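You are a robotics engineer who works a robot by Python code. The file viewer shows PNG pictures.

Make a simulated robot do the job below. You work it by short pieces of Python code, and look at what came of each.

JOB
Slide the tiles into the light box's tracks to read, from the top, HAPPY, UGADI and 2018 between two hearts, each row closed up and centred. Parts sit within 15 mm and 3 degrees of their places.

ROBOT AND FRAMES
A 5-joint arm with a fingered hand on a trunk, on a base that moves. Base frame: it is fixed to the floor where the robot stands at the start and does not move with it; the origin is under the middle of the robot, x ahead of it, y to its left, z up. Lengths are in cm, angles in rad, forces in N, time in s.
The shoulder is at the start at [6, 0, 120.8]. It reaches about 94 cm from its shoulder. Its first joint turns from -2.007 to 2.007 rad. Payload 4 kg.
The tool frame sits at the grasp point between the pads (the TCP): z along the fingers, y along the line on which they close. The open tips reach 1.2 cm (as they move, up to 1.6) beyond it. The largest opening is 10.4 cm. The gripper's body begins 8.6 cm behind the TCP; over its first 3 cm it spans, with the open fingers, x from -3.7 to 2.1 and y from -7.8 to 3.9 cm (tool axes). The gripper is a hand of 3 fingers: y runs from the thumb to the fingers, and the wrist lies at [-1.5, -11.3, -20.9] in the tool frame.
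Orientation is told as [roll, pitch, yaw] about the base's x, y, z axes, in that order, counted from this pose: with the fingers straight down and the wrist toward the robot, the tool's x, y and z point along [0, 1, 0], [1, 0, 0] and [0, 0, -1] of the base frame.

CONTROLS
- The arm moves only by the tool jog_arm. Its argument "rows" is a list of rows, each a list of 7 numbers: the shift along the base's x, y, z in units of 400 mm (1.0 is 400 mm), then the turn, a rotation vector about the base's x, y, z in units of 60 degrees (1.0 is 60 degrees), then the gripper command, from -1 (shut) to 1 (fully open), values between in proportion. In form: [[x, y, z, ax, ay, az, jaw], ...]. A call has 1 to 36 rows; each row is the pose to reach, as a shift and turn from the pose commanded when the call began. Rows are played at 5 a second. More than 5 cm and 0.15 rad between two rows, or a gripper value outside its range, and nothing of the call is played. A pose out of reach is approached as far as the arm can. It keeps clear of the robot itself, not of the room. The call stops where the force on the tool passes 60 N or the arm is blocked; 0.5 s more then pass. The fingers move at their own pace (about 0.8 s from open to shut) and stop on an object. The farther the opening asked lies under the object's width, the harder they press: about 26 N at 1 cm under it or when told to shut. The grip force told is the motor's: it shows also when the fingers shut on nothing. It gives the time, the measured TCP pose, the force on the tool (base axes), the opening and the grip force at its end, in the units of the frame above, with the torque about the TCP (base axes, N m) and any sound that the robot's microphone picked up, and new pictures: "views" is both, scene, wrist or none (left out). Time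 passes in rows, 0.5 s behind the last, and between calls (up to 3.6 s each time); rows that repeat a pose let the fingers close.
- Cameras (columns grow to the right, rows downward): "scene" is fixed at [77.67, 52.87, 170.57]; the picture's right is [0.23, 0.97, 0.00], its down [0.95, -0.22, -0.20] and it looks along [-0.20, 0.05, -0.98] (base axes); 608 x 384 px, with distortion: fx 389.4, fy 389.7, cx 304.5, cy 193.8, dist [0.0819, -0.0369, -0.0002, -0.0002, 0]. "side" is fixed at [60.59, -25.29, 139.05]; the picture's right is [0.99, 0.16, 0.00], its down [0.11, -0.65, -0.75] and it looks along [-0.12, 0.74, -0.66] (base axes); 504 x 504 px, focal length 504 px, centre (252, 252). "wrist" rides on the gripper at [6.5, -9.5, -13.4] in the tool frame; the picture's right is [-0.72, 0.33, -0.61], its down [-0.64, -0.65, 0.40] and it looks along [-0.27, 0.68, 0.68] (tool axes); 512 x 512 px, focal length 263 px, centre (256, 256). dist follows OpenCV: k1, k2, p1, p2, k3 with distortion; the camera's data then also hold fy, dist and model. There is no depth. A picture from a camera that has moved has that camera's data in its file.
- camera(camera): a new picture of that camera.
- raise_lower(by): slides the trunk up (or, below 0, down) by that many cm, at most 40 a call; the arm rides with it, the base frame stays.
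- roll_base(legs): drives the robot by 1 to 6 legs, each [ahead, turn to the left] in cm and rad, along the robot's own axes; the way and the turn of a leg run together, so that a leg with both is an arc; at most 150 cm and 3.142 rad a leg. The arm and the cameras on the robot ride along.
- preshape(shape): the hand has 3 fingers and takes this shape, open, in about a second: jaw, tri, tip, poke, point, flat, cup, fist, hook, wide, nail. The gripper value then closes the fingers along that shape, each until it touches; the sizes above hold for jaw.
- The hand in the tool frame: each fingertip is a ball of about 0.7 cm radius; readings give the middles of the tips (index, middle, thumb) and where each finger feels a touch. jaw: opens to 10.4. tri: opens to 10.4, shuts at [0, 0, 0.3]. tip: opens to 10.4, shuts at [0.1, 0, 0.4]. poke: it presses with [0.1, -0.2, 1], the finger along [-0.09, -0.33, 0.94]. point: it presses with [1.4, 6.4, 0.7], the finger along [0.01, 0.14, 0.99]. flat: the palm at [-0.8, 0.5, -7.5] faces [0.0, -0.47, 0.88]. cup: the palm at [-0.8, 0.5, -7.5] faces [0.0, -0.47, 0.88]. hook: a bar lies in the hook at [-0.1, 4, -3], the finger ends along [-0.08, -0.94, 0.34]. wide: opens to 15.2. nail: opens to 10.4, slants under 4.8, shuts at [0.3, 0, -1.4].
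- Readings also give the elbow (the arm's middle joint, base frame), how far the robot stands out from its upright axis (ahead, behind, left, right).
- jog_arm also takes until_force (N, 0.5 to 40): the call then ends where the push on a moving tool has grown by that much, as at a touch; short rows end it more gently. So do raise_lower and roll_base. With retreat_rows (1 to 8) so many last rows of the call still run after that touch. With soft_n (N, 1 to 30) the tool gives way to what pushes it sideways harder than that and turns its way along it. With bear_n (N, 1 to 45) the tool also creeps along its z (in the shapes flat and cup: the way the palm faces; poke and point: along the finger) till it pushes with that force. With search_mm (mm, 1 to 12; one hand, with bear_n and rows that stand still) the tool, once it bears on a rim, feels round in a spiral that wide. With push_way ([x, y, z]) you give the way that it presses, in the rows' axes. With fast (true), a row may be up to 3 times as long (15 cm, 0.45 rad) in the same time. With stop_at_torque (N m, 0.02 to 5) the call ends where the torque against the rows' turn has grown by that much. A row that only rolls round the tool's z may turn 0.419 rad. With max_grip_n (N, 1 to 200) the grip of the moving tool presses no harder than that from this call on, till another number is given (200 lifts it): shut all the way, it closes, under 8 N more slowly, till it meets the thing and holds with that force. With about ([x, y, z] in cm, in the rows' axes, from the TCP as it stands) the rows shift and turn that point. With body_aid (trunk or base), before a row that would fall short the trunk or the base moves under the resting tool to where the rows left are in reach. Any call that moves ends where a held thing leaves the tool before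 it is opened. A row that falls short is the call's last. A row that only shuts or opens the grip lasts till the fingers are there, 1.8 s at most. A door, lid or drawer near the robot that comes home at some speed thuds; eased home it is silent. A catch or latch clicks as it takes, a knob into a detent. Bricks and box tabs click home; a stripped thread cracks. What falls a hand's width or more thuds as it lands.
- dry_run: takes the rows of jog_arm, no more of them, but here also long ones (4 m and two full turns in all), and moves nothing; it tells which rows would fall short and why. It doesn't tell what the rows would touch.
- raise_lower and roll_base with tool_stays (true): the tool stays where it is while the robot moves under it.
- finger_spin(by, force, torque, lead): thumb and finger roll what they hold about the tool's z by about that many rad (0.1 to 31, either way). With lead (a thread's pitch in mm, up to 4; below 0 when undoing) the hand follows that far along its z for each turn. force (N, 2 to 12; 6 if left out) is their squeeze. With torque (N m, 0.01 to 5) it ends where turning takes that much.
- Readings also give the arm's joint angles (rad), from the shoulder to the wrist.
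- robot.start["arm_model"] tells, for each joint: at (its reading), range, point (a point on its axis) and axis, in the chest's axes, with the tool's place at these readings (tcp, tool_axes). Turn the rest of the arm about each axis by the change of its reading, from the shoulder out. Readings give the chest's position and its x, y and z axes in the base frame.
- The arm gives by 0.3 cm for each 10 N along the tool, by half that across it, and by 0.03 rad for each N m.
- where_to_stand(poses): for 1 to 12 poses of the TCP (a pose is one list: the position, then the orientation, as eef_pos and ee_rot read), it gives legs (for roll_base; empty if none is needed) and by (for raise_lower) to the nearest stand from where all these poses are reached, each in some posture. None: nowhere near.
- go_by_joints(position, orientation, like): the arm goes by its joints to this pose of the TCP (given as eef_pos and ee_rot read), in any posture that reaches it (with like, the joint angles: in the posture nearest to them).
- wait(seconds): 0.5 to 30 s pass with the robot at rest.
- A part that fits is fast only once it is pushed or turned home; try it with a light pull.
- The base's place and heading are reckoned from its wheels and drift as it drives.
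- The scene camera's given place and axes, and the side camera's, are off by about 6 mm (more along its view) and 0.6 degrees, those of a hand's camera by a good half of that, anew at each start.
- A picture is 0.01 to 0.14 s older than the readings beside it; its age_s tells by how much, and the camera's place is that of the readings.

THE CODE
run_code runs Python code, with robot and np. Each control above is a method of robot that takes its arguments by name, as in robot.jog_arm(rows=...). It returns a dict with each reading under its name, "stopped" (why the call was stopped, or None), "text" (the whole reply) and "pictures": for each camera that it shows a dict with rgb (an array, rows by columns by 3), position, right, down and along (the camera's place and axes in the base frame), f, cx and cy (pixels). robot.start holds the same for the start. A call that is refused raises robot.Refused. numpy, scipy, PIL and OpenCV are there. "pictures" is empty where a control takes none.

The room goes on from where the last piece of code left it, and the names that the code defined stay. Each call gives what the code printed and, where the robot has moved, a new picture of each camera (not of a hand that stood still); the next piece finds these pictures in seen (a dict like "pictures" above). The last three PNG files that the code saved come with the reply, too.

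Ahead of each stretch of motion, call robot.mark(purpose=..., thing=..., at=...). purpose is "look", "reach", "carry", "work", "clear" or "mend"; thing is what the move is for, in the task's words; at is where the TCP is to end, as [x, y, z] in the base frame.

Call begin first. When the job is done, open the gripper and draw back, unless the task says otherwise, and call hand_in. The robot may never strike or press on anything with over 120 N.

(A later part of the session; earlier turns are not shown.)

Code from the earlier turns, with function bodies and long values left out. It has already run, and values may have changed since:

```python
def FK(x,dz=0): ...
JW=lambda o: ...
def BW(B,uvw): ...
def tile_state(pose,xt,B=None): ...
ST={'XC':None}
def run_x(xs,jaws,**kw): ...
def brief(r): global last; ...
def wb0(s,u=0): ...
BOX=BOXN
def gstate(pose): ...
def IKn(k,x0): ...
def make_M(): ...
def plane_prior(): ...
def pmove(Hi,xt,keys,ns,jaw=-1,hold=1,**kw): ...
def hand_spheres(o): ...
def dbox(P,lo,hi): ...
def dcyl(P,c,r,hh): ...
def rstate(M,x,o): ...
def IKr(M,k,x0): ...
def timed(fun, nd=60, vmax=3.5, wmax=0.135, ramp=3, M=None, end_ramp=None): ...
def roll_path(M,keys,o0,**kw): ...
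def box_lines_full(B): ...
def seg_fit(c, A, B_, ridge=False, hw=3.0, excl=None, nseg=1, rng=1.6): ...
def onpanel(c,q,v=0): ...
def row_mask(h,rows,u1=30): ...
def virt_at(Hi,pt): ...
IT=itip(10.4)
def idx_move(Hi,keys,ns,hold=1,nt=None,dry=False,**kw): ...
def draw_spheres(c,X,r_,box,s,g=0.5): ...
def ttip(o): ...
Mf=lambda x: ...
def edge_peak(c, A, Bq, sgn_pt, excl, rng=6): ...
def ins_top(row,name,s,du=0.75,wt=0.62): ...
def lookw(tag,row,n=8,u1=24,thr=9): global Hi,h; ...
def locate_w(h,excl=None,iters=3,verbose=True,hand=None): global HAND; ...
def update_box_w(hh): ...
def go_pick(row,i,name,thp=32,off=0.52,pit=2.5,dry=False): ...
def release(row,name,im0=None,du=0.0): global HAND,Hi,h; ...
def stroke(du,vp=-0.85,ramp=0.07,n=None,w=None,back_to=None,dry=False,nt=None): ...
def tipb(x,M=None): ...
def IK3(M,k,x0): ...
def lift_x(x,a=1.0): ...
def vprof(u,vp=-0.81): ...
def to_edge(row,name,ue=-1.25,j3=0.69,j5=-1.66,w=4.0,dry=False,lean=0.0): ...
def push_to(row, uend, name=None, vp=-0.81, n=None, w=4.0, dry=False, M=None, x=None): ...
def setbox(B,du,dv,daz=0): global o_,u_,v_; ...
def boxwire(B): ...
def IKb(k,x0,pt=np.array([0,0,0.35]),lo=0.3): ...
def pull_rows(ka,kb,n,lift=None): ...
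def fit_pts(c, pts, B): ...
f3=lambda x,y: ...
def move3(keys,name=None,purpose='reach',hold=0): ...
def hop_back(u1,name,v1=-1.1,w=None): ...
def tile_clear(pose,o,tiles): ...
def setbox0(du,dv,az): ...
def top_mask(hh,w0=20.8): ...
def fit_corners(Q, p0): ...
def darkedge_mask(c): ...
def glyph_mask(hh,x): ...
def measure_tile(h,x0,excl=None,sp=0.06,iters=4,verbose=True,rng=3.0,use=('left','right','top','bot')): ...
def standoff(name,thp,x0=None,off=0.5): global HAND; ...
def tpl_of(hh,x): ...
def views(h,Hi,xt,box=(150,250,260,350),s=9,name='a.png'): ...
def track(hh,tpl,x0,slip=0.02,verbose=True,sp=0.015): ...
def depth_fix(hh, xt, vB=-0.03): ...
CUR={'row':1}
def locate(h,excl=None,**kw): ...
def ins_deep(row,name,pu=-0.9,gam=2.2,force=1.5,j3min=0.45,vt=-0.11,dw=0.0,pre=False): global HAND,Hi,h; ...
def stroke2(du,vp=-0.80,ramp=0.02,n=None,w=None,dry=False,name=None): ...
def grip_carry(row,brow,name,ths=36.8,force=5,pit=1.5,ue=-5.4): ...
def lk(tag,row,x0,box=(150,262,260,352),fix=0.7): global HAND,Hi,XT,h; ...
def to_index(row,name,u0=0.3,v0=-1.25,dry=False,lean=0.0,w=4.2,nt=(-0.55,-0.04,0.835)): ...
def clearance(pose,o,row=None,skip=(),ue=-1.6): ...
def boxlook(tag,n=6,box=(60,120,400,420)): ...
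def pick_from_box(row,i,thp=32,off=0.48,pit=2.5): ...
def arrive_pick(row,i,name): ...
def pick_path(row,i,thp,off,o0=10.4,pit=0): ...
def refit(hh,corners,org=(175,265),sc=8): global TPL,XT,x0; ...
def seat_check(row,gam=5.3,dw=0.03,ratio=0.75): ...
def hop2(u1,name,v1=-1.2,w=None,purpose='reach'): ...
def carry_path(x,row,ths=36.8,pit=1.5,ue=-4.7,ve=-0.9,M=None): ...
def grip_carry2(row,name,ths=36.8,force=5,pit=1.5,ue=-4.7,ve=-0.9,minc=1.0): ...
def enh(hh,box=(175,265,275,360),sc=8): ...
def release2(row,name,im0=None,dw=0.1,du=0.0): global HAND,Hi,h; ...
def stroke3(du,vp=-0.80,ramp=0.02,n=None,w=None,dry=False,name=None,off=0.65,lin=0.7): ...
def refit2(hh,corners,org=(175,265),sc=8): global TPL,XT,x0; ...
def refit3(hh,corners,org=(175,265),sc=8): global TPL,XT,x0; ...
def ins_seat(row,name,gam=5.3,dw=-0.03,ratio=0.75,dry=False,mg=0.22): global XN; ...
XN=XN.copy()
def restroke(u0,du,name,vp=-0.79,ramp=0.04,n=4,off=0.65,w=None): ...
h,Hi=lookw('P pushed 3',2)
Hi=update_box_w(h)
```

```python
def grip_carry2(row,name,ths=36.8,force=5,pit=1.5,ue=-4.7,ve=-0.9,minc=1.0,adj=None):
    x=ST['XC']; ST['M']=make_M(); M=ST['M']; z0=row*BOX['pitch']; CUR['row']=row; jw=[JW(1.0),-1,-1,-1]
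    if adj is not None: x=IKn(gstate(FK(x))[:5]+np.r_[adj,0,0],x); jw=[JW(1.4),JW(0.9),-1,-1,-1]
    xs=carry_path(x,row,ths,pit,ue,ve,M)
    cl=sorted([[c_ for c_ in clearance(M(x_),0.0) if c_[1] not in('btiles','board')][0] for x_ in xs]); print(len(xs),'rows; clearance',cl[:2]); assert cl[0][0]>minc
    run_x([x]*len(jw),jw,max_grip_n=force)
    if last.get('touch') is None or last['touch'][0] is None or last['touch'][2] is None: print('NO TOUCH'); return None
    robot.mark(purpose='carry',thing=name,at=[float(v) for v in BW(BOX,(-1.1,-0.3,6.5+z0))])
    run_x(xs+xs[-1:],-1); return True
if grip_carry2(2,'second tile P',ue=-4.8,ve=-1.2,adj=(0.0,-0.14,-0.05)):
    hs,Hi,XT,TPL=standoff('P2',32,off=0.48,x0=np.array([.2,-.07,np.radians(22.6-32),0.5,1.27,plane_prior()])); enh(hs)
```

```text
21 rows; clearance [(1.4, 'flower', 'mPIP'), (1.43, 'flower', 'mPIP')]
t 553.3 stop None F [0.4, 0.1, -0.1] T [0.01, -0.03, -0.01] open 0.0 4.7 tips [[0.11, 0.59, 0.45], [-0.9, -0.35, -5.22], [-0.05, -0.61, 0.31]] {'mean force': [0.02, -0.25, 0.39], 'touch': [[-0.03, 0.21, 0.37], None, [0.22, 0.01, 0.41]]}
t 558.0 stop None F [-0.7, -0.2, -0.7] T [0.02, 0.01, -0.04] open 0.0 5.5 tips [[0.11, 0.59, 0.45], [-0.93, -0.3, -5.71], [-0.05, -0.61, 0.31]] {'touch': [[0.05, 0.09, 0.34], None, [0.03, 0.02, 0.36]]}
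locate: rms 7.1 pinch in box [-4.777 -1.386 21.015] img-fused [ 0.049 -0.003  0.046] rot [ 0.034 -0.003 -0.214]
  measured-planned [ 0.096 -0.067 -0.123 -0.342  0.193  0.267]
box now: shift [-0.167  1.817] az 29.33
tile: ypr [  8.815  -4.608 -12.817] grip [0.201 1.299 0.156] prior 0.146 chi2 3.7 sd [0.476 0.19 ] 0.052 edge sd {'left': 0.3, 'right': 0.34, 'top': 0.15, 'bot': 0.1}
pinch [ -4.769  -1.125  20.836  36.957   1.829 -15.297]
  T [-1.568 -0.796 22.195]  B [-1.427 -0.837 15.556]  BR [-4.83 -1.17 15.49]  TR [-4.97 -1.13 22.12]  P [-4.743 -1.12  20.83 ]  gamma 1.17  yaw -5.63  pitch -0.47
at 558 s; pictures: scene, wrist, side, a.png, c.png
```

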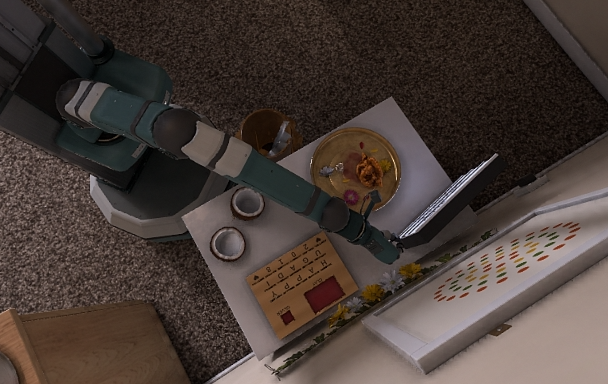

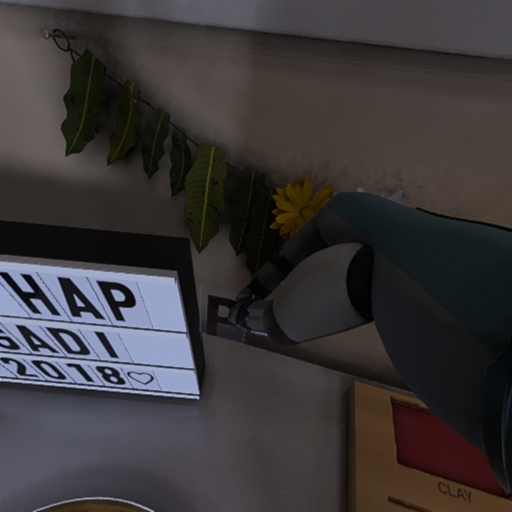

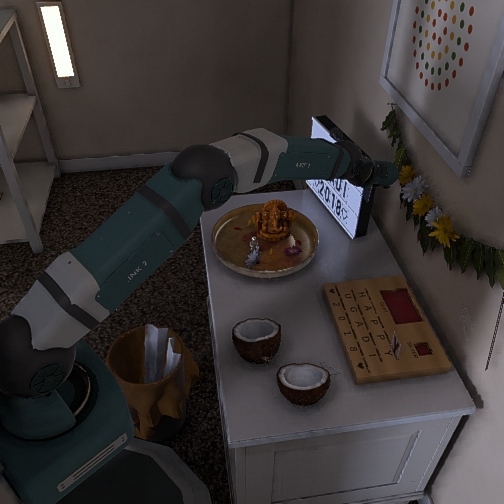

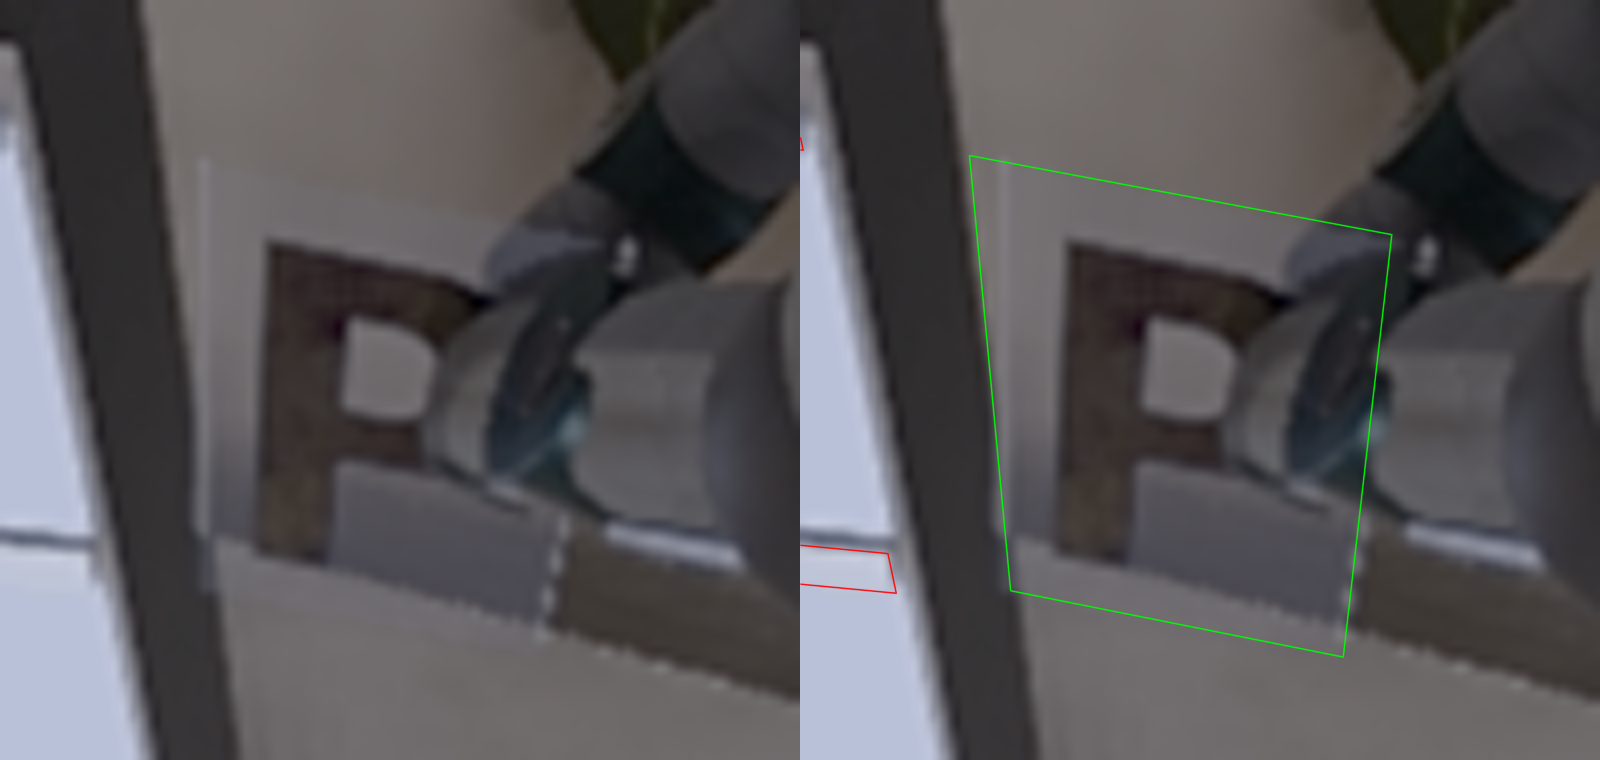

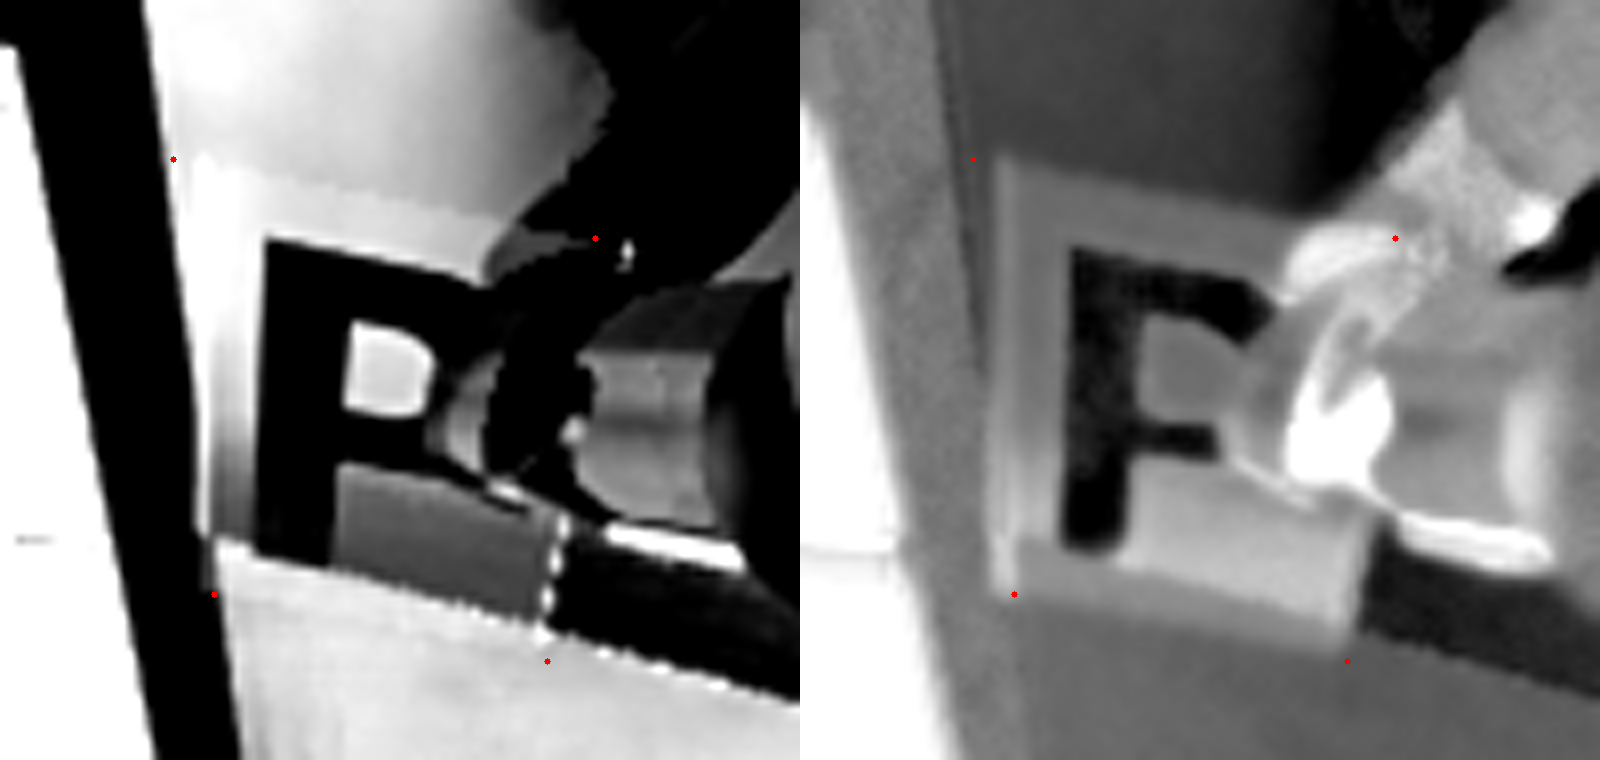

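```python
refit3(hs,[(205,164),(202,590),(538,656),(632,246)]); seat_check(2)
```

```text
corners [11.039 -4.63  -9.229] [0.425 1.301 0.154] [-0.204 -0.238 -0.005  0.184  0.051 -0.151  0.158  0.265  0.16 ]
  T [-1.861 -0.948 22.368]  B [-1.331 -0.911 15.749]  BR [-4.73 -1.12 15.48]  TR [-5.26 -1.15 22.09]  P [-4.737 -1.121 20.832]  gamma 4.59  yaw -3.46  pitch 0.04
[0.029 1.059 0.912 0.236 0.878] yaw -2.470624281305077 pn 1.8527176806474075 [ -3.21   -0.357  19.995  37.979   3.214 -14.492] [(1.89, 'flower', 'mPIP'), (2.21, 'leaves', 'mPIP'), (2.47, 'panel', 'ttip'), (2.73, 'lips', 'ttip')]
at 558 s; pictures: a.png
```

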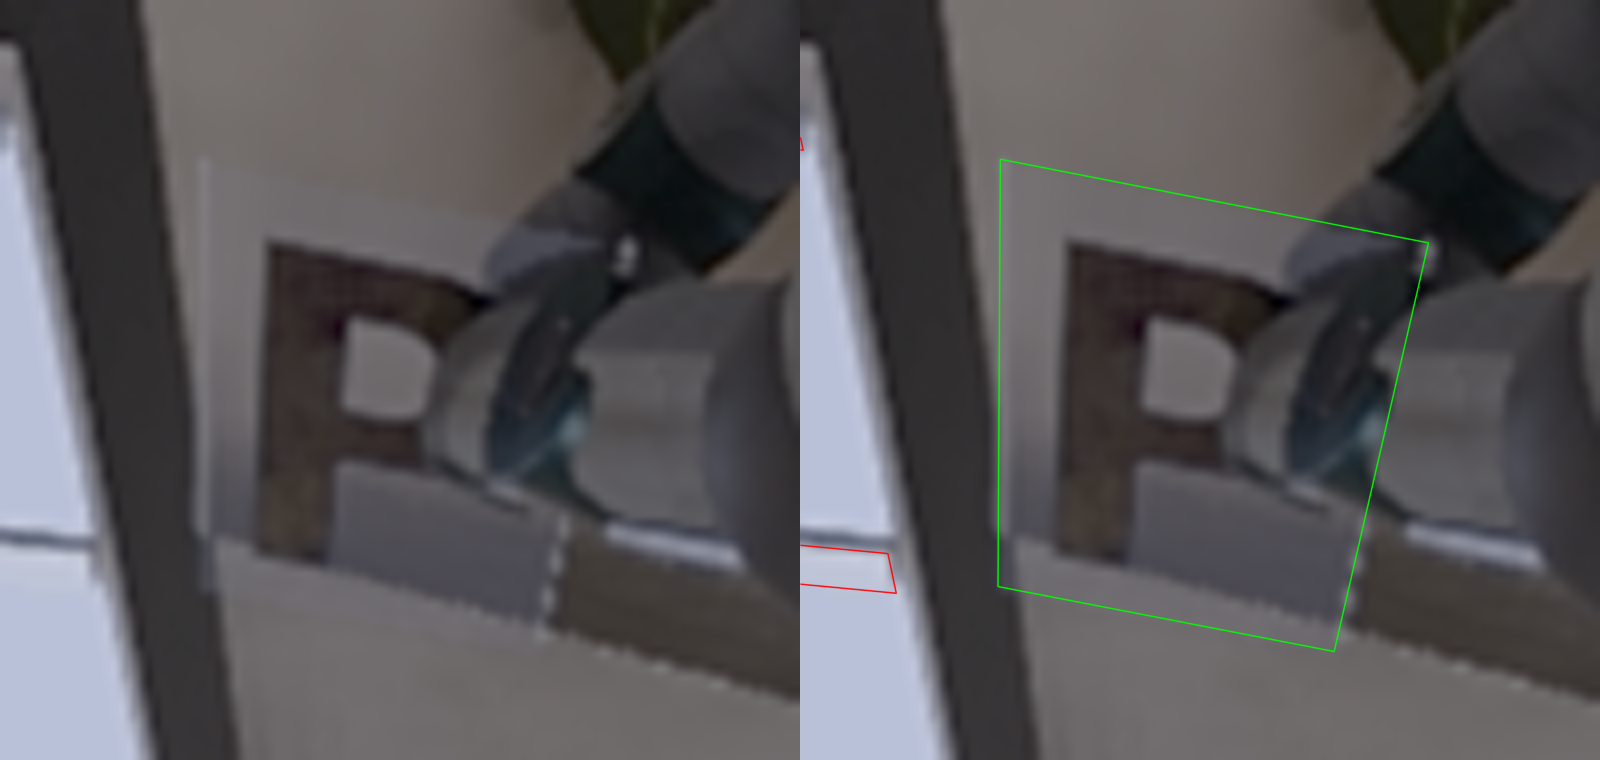

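```python
s=ins_seat(2,'P2',dw=0.02,mg=0.26)
```

```text
natural yaw -2.5 pitch 1.9, press to B.v 0.23 hand [ 37.979   3.214 -14.492] j3 0.911973485043322 (1.89, 'flower', 'mPIP')
t 560.5 stop None F [-0.2, 0.3, -0.6] T [0.01, 0.0, 0.02] open 0.0 5.0 tips [[0.11, 0.59, 0.45], [-0.93, -0.3, -5.71], [-0.05, -0.61, 0.31]] {'touch': [[0.08, 0.08, 0.31], None, [0.17, 0.05, 0.39]]}
planned:
  T [-0.274  0.012 21.609]  B [ 0.33   0.226 15.   ]  BR [-3.07  0.07 14.68]  TR [-3.68 -0.14 21.29]  P [-3.135 -0.079 20.038]  gamma 5.3  yaw -2.54  pitch 1.6
locate: rms 5.9 pinch in box [-3.181 -0.406 20.256] img-fused [-0.063 -0.187  0.027] rot [ 0.035 -0.056 -0.043]
track: ypr [11.531 -5.66  -9.452] grip [0.412 1.311 0.159] n 95 / 115 rms px 0.16 [('left', 1, [-0.2, -0.0]), ('right', 0, [-0.1, -0.1]), ('top', 0, [0.1, 0.1]), ('top', 5, [-0.2, -0.1]), ('bot', 0, [-0.7, -0.1]), ('bot', 5, [0.2, 0.2])]
  deflection 0.12, ray shift for flush -0.14
  T [-0.29  -0.087  7.412]  B [ 0.307 -0.009  0.8  ]  P [-3.166 -0.184  5.835]  gamma 5.18  yaw -2.13  pitch 0.48
  natural:
  T [-0.312 -0.08   7.417]  B [0.311 0.107 0.809]  P [-3.168 -0.188  5.837]  gamma 5.46  yaw -2.77  pitch 1.35
  wb0 0.772 natural 0.779 F [ 0.36  -0.027 -0.6  ] hand [ 38.082   2.93  -14.779]
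at 560 s; pictures: scene, wrist, side, a.png
```

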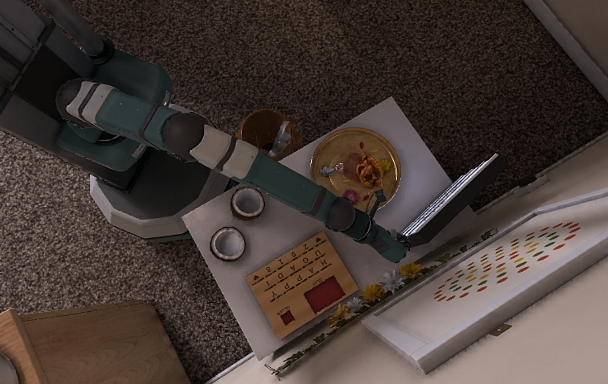

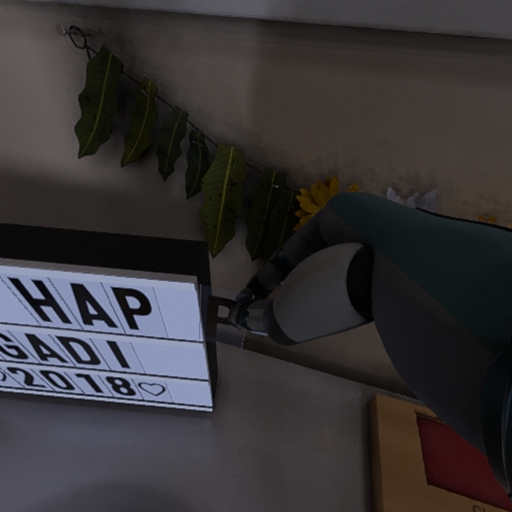

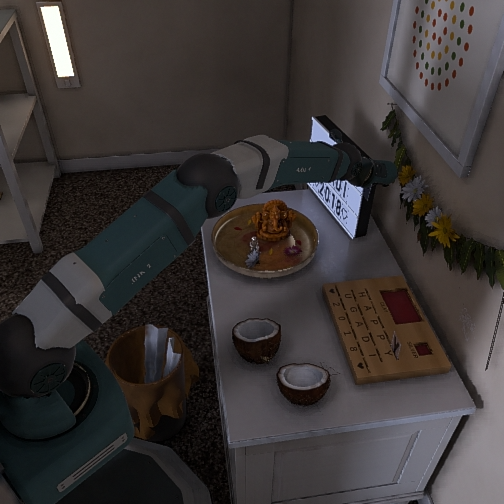

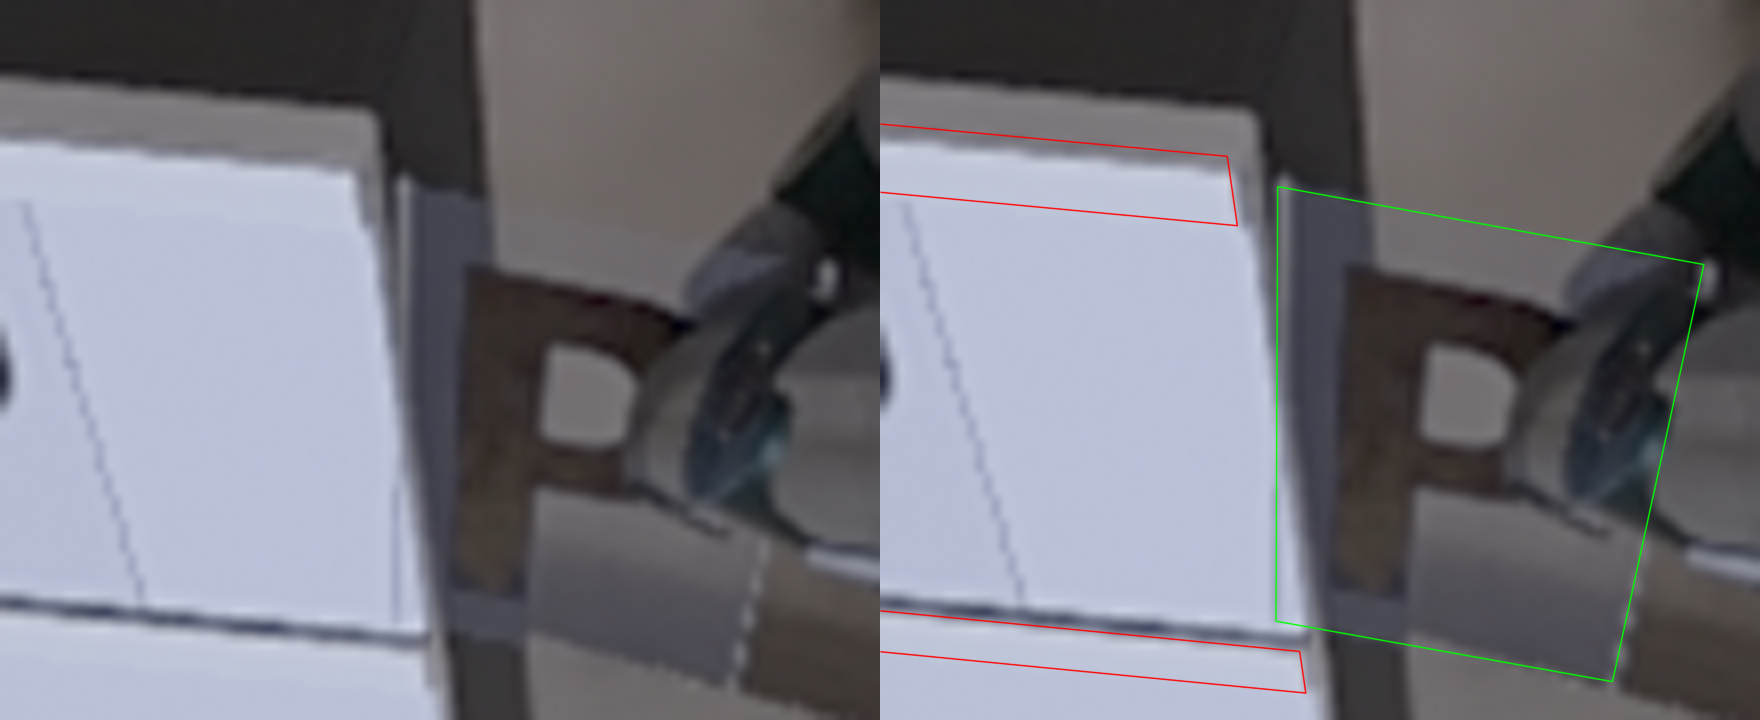

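```python
def ins_top(row,name,s,du=0.75,wt=0.62,dv=0.0):
    z=7.16*row; P=s['P']; dw=wt-(wb0(s)-z); tg=np.tan(np.radians(s['gamma'])); v=tile_state(Hi,XN)['P'][1]+dv
    keys=[(P[0]+0.08,v,P[2]+dw+0.008,None,None),(P[0]+du,v,P[2]+dw+du*tg*0.6,None,None)]
    pmove(Hi,XN,keys,[1 if dw>-0.08 else 2,3])
    return lk(name+' top in',row,XT)
s=ins_top(2,'P2',s,wt=0.64,dv=0.08)
```

```text
t 562.2 stop None F [-0.8, -0.2, 0.4] T [0.01, 0.01, 0.0] open 0.0 5.0 tips [[0.11, 0.59, 0.45], [-0.93, -0.3, -5.71], [0.08, -0.48, 0.25]] {'touch': [[-0.01, 0.19, 0.27], None, [0.27, -0.08, 0.4]]}
planned P: [ -2.416  -0.108  20.064  38.082   2.93  -14.333]
locate: rms 5.2 pinch in box [-2.391 -0.267 20.179] img-fused [-0.043 -0.209  0.028] rot [ 0.054 -0.088 -0.109]
track: ypr [13.059 -5.63  -8.763] grip [0.432 1.302 0.156] n 69 / 115 rms px 0.21 [('left', 1, [-0.0, 0.2]), ('right', 0, [0.0, 0.0]), ('top', 0, [-0.0, 0.1]), ('top', 5, [-0.0, 0.0]), ('bot', 0, [-0.6, -0.1])]
  deflection 0.17, ray shift for flush -0.25
  T [ 0.455 -0.098  7.409]  B [1.094 0.007 0.8  ]  P [-2.393 -0.086  5.825]  gamma 5.53  yaw -0.15  pitch 0.89
  natural:
  T [ 0.462 -0.003  7.397]  B [1.067 0.179 0.787]  P [-2.399 -0.088  5.827]  gamma 5.28  yaw -2.3  pitch 1.36
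  wb0 0.695 natural 0.689 F [ 0.218 -0.795  0.4  ] hand [ 37.911   2.976 -14.298]
at 562 s; pictures: scene, wrist, side, a.png
```

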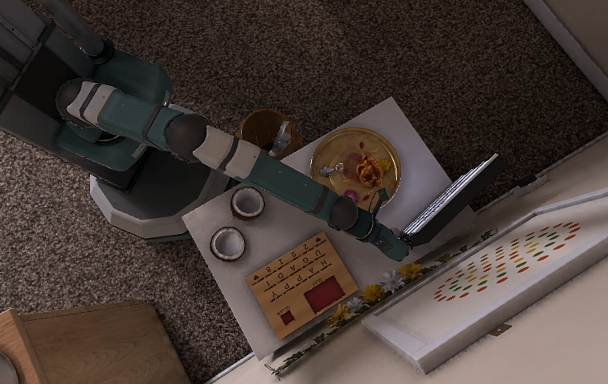

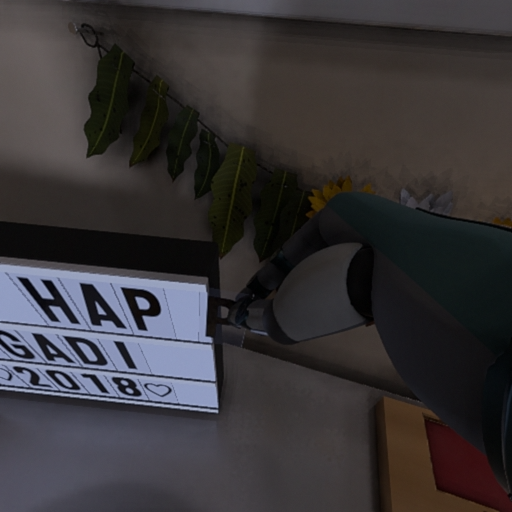

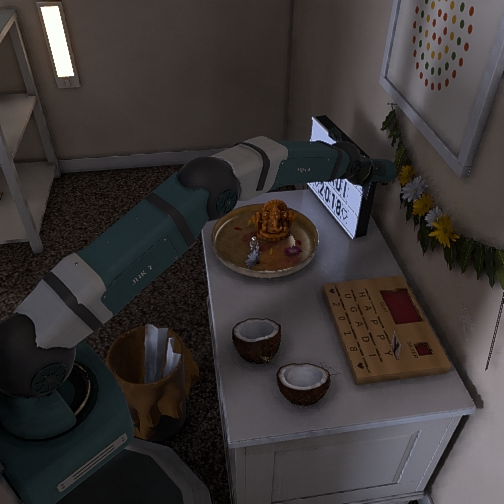

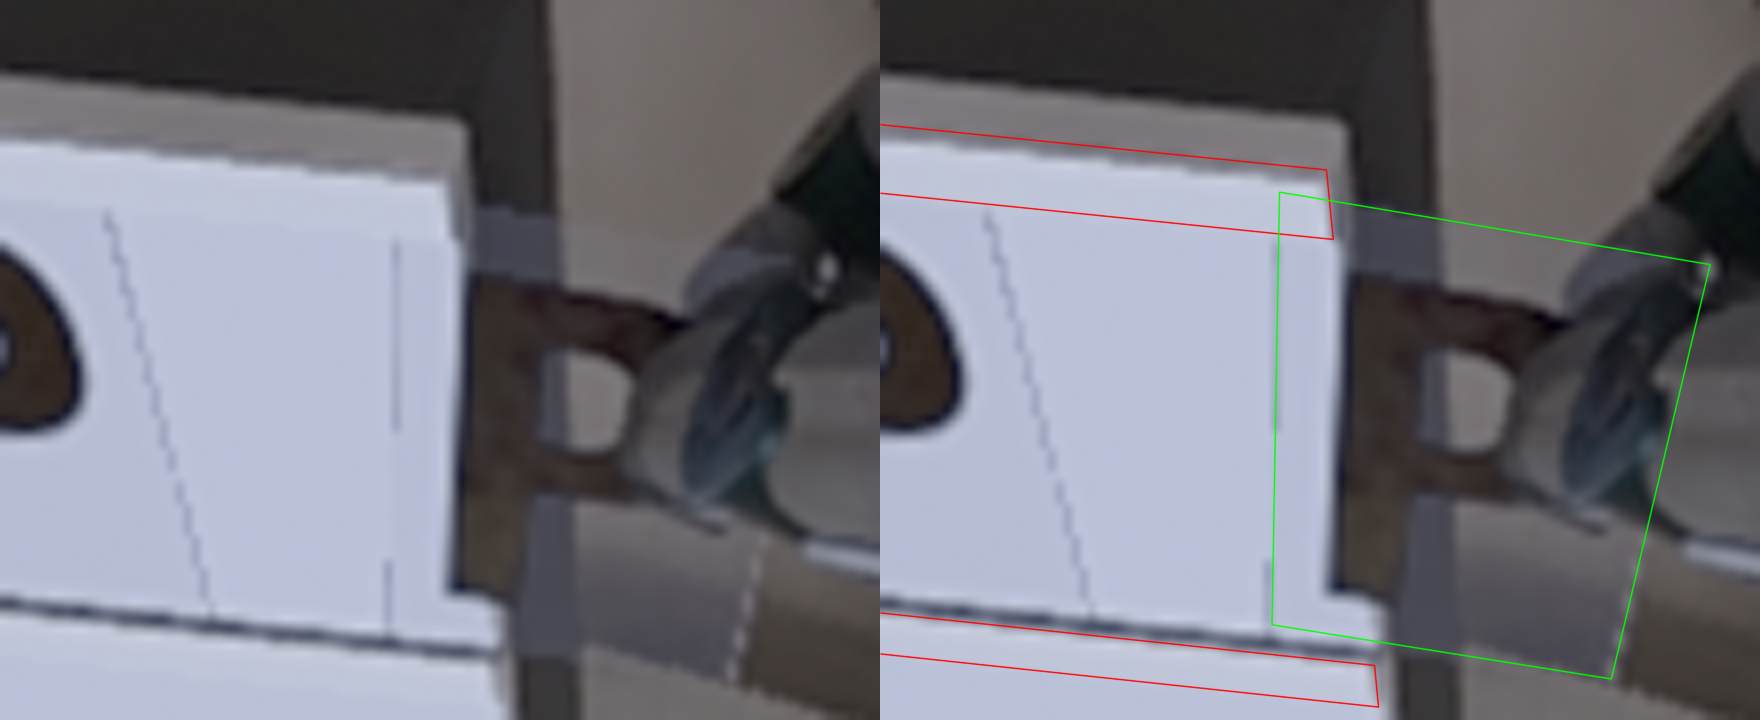

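```python
im0=ins_deep(2,'P2',pu=-0.84,gam=1.0,vt=-0.14,dw=0.02)
```

```text
pitch 2.9757291011357894 -> 2.9757291011357894 raise 0.013671690908175549
t 564.2 stop None F [0.0, 1.4, 0.1] T [-0.01, 0.03, -0.01] open 0.0 1.9 tips [[0.1, 0.73, 0.51], [-0.88, -0.43, -5.14], [0.07, -0.62, 0.31]] {'touch': [[0.05, 0.25, 0.43], None, [0.09, 0.0, 0.44]]}
planned P: [ -0.84   -0.14   20.346  33.628   2.976 -10.363]
locate: rms 5.7 pinch in box [-0.861 -0.437 20.461] img-fused [-0.045 -0.188  0.025] rot [ 0.051 -0.081 -0.081]
P [ -0.875  -0.176   5.959  33.776   3.09  -10.386] index [-0.925  0.373 20.234] F [1.22  0.686 0.1  ]
at 564 s; pictures: scene, wrist, side, b.png
```

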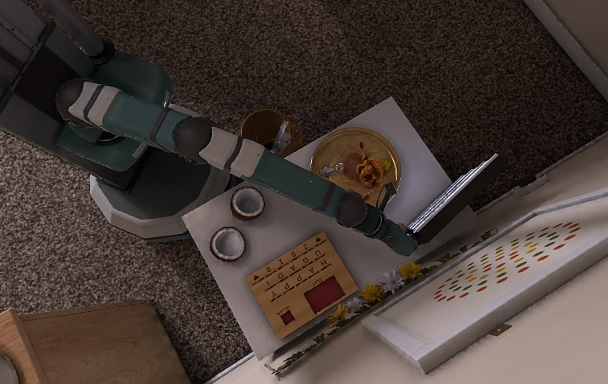

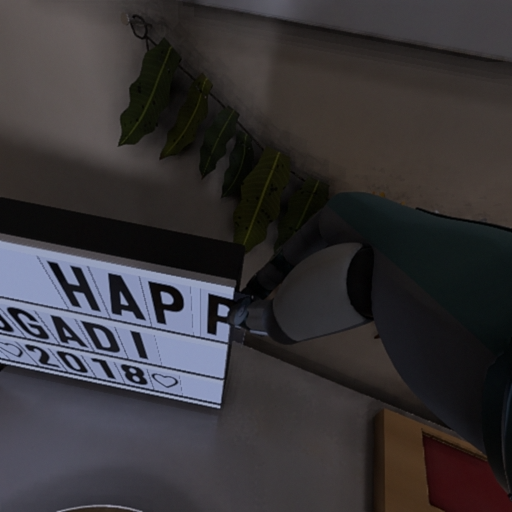

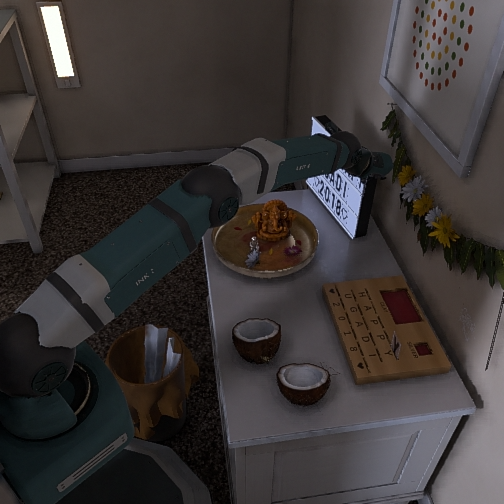

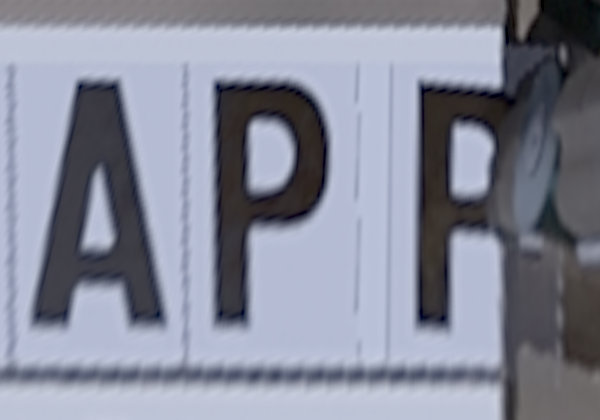

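```python
release(2,'second tile P',im0,du=0.0)
```

```text
t 565.2 stop None F [0.1, 0.1, -0.2] T [0.02, 0.01, 0.02] open 0.51 0.1 tips [[0.05, 1.12, 0.5], [-0.93, -0.47, -4.81], [-0.02, -1.22, 0.28]] {'mean force': [-0.11, -0.13, 0.24]}
locate: rms 6.2 pinch in box [-0.822 -0.372 20.326] img-fused [-0.009 -0.184  0.022] rot [ 0.051 -0.083 -0.097]
[ -0.809  -0.263  20.136  33.733   3.053 -10.408]
at 565 s; pictures: scene, wrist, side, b.png
```

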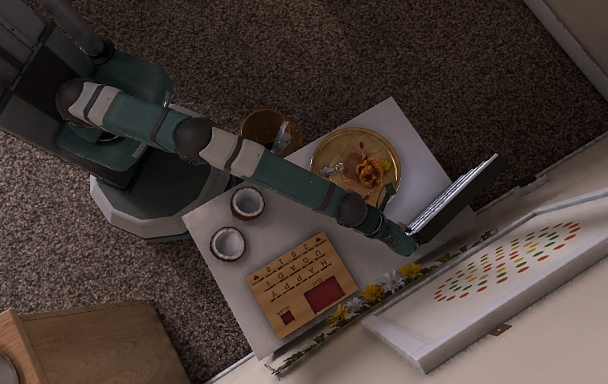

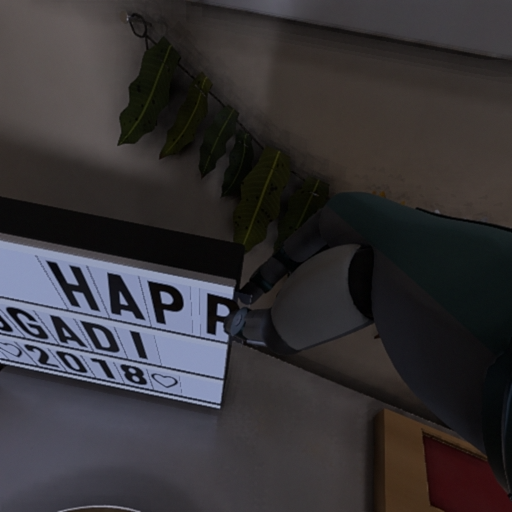

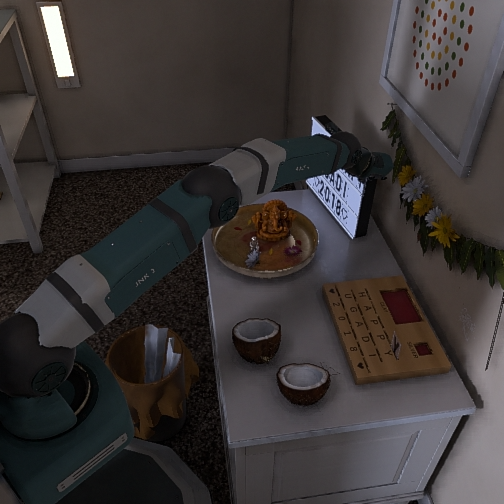

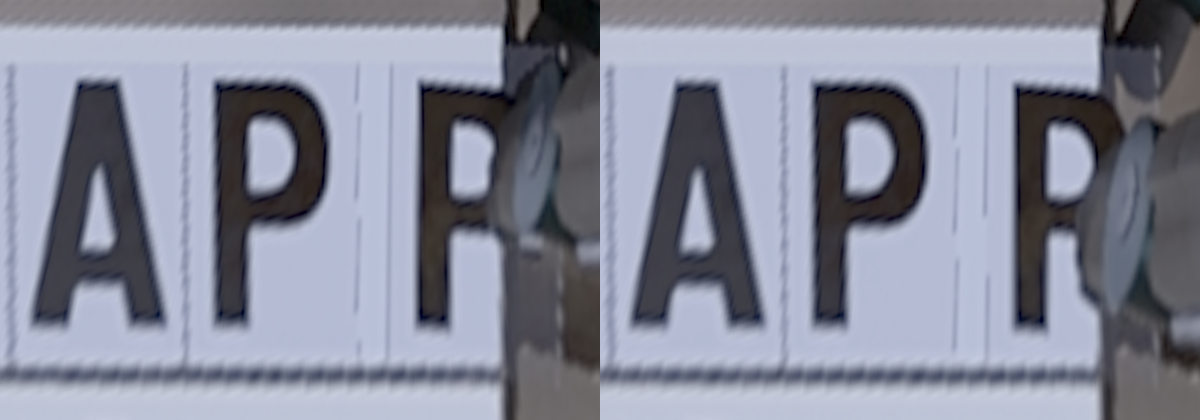

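```python
to_index(2,'second tile P',u0=0.4,v0=-1.25,lean=0,w=3.6); h,Hi=lookw('P2 index',2); Hi=update_box_w(h); print(tipb(ST['XC'],virt_at(Hi,IT)), last['fingertips'])
```

```text
21 rows [0.19, 0.66, 0.88, 0.96, 0.93, 0.92, 1.02, 1.19, 1.33, 1.34, 1.27, 1.17, 1.1, 1.09, 1.1, 1.06, 0.88, 0.63, 0.44, 0.35, 0.33] other (2.15, 'flower', 'mPIP') end [-0.049  1.073  0.805  0.45  -1.69 ]
t 569.8 stop None F [0.7, -0.5, 0.0] T [0.03, 0.0, -0.03] open 9.21 0.0 tips [[0.0, 5.85, 0.22], [-0.93, -0.47, -4.81], [0.0, -5.98, 0.24]] {}
locate_w: tip [ 0.42  -1.341 18.053] (edges only -1.32 ) img-fused [ 0.051 -0.183 -0.033] dz -0.15 rot [ 0.255 -0.318 -0.322] rms 5.2 n 17
edges [(2.19, 19.7), (2.83, 20.8)] F [-0.779  0.365  0.   ] touch None
box now: shift [-0.126  2.035] az 29.11
[ 0.42  -1.341 18.053] [[0.0, 5.85, 0.22], [-0.93, -0.47, -4.81], [0.0, -5.98, 0.24]]
at 571 s; pictures: scene, wrist, side, b.png
```

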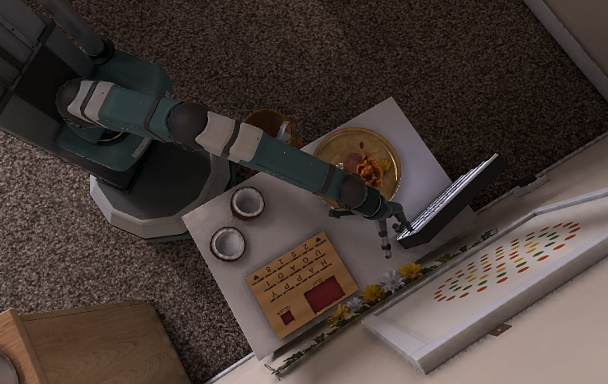

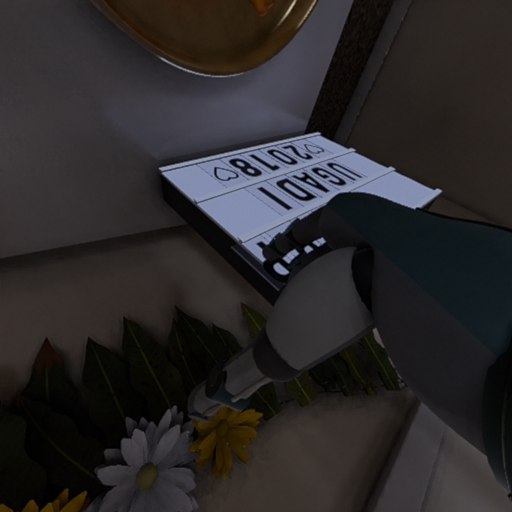

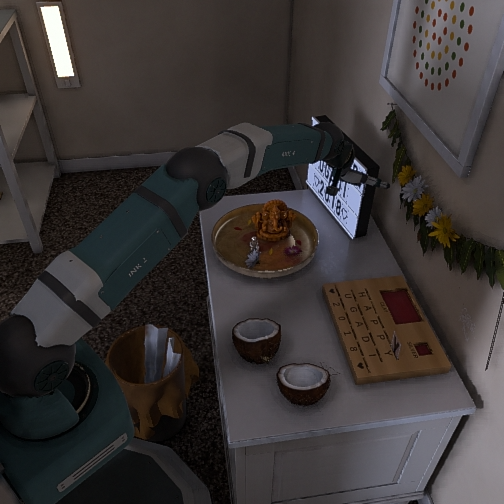

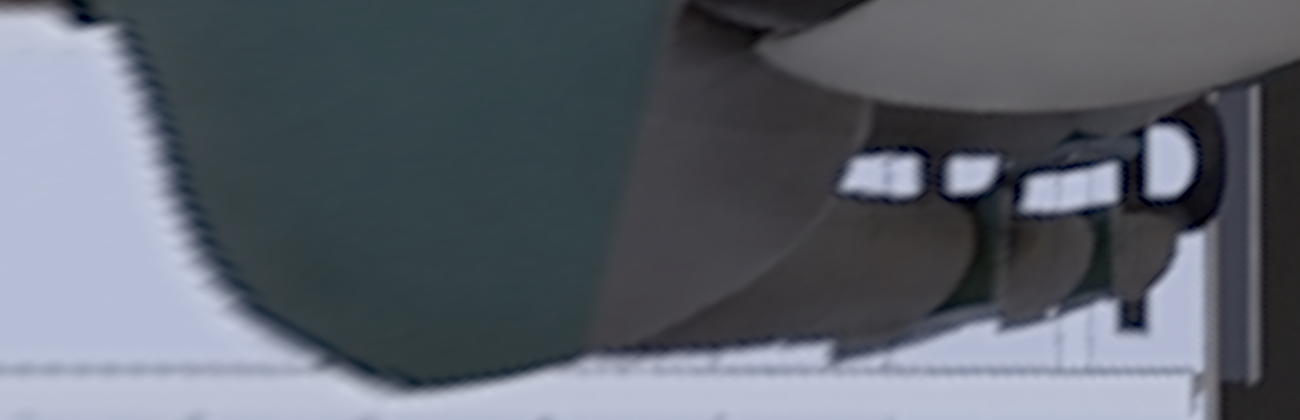

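```python
stroke3(4.3,vp=-0.83,ramp=0.15,n=7,name='second tile P',lin=0.8); h,Hi=lookw('P2 pushed',2); Hi=update_box_w(h)
```

```text
real tip [ 0.434 -1.35  18.079] shift 0.05
12 rows, end [-0.093  1.107  0.805  0.31  -1.69 ] (0.76, 'lips', 'mPIP')
t 573.5 stop None F [0.1, -0.1, 0.5] T [0.01, -0.02, -0.01] open 9.91 0.0 tips [[0.06, 5.85, 0.24], [-0.93, -0.47, -4.81], [0.0, -5.98, 0.24]] {}
locate_w: tip [ 4.77  -1.284 17.968] (edges only -1.29 ) img-fused [ 0.01  -0.003 -0.028] dz -0.13 rot [ 0.23  -0.285 -0.838] rms 5.6 n 18
edges [(2.63, 18.7), (9.57, 34.3), (13.07, 24.2), (16.39, 13.6), (16.43, 13.7)] F [-0.136  0.039  0.5  ] touch None
box now: shift [-0.04   2.094] az 29.39
at 574 s; pictures: scene, wrist, side, b.png
```

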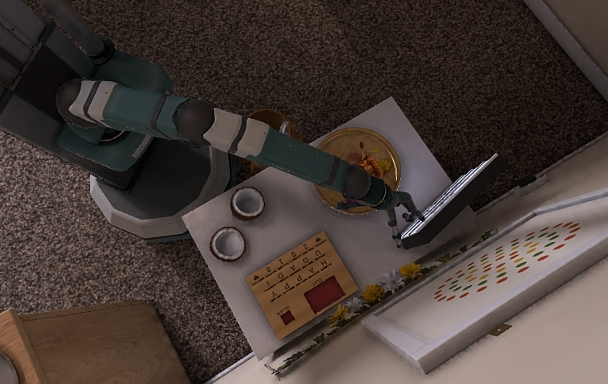

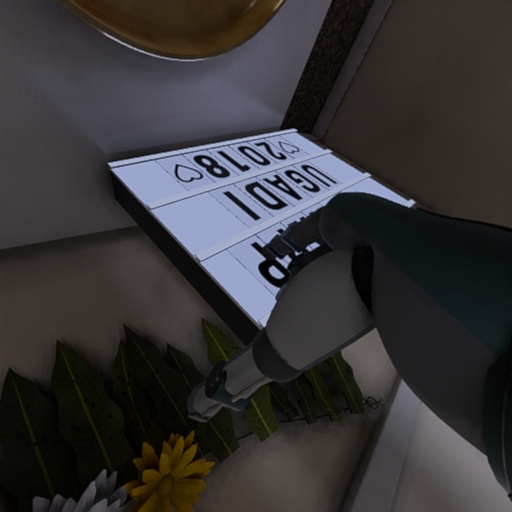

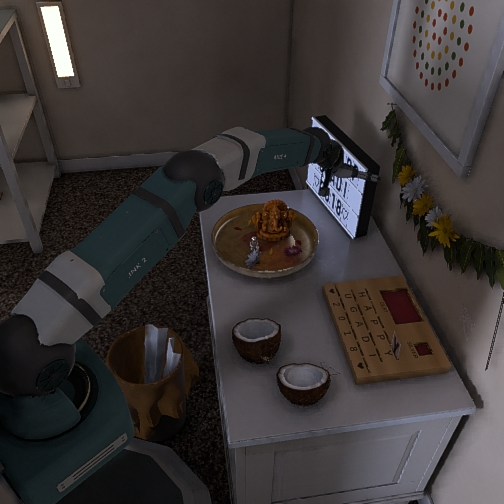

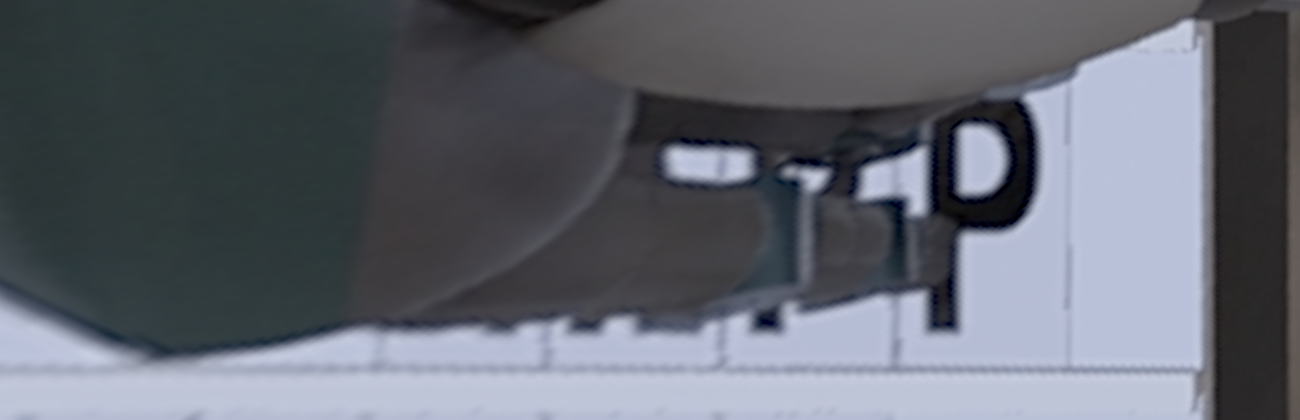

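```python
ST['d'][1]=-0.06
hp=go_pick(2,4,'tile Y',thp=32,off=0.46,pit=2.5)
```

```text
27 rows; least clearance [(1.77, 'panel', 'itip'), (2.24, 'panel', 'itip'), (2.53, 'panel', 'itip')] first [-0.317 -0.504  0.071]
t 579.2 stop None F [1.3, -0.1, 0.0] T [-0.02, 0.04, -0.03] open 1.64 0.1 tips [[0.1, 1.63, 0.44], [-0.85, -0.4, -4.76], [-0.02, -1.63, 0.2]] {}
  measured-planned [ 0.104 -0.042 -0.075 -0.573 -0.12   0.37 ]
  pinch [ 90.248  16.29   57.303  31.893   2.505 -25.715]
at 579 s; pictures: scene, wrist, side, a.png
```

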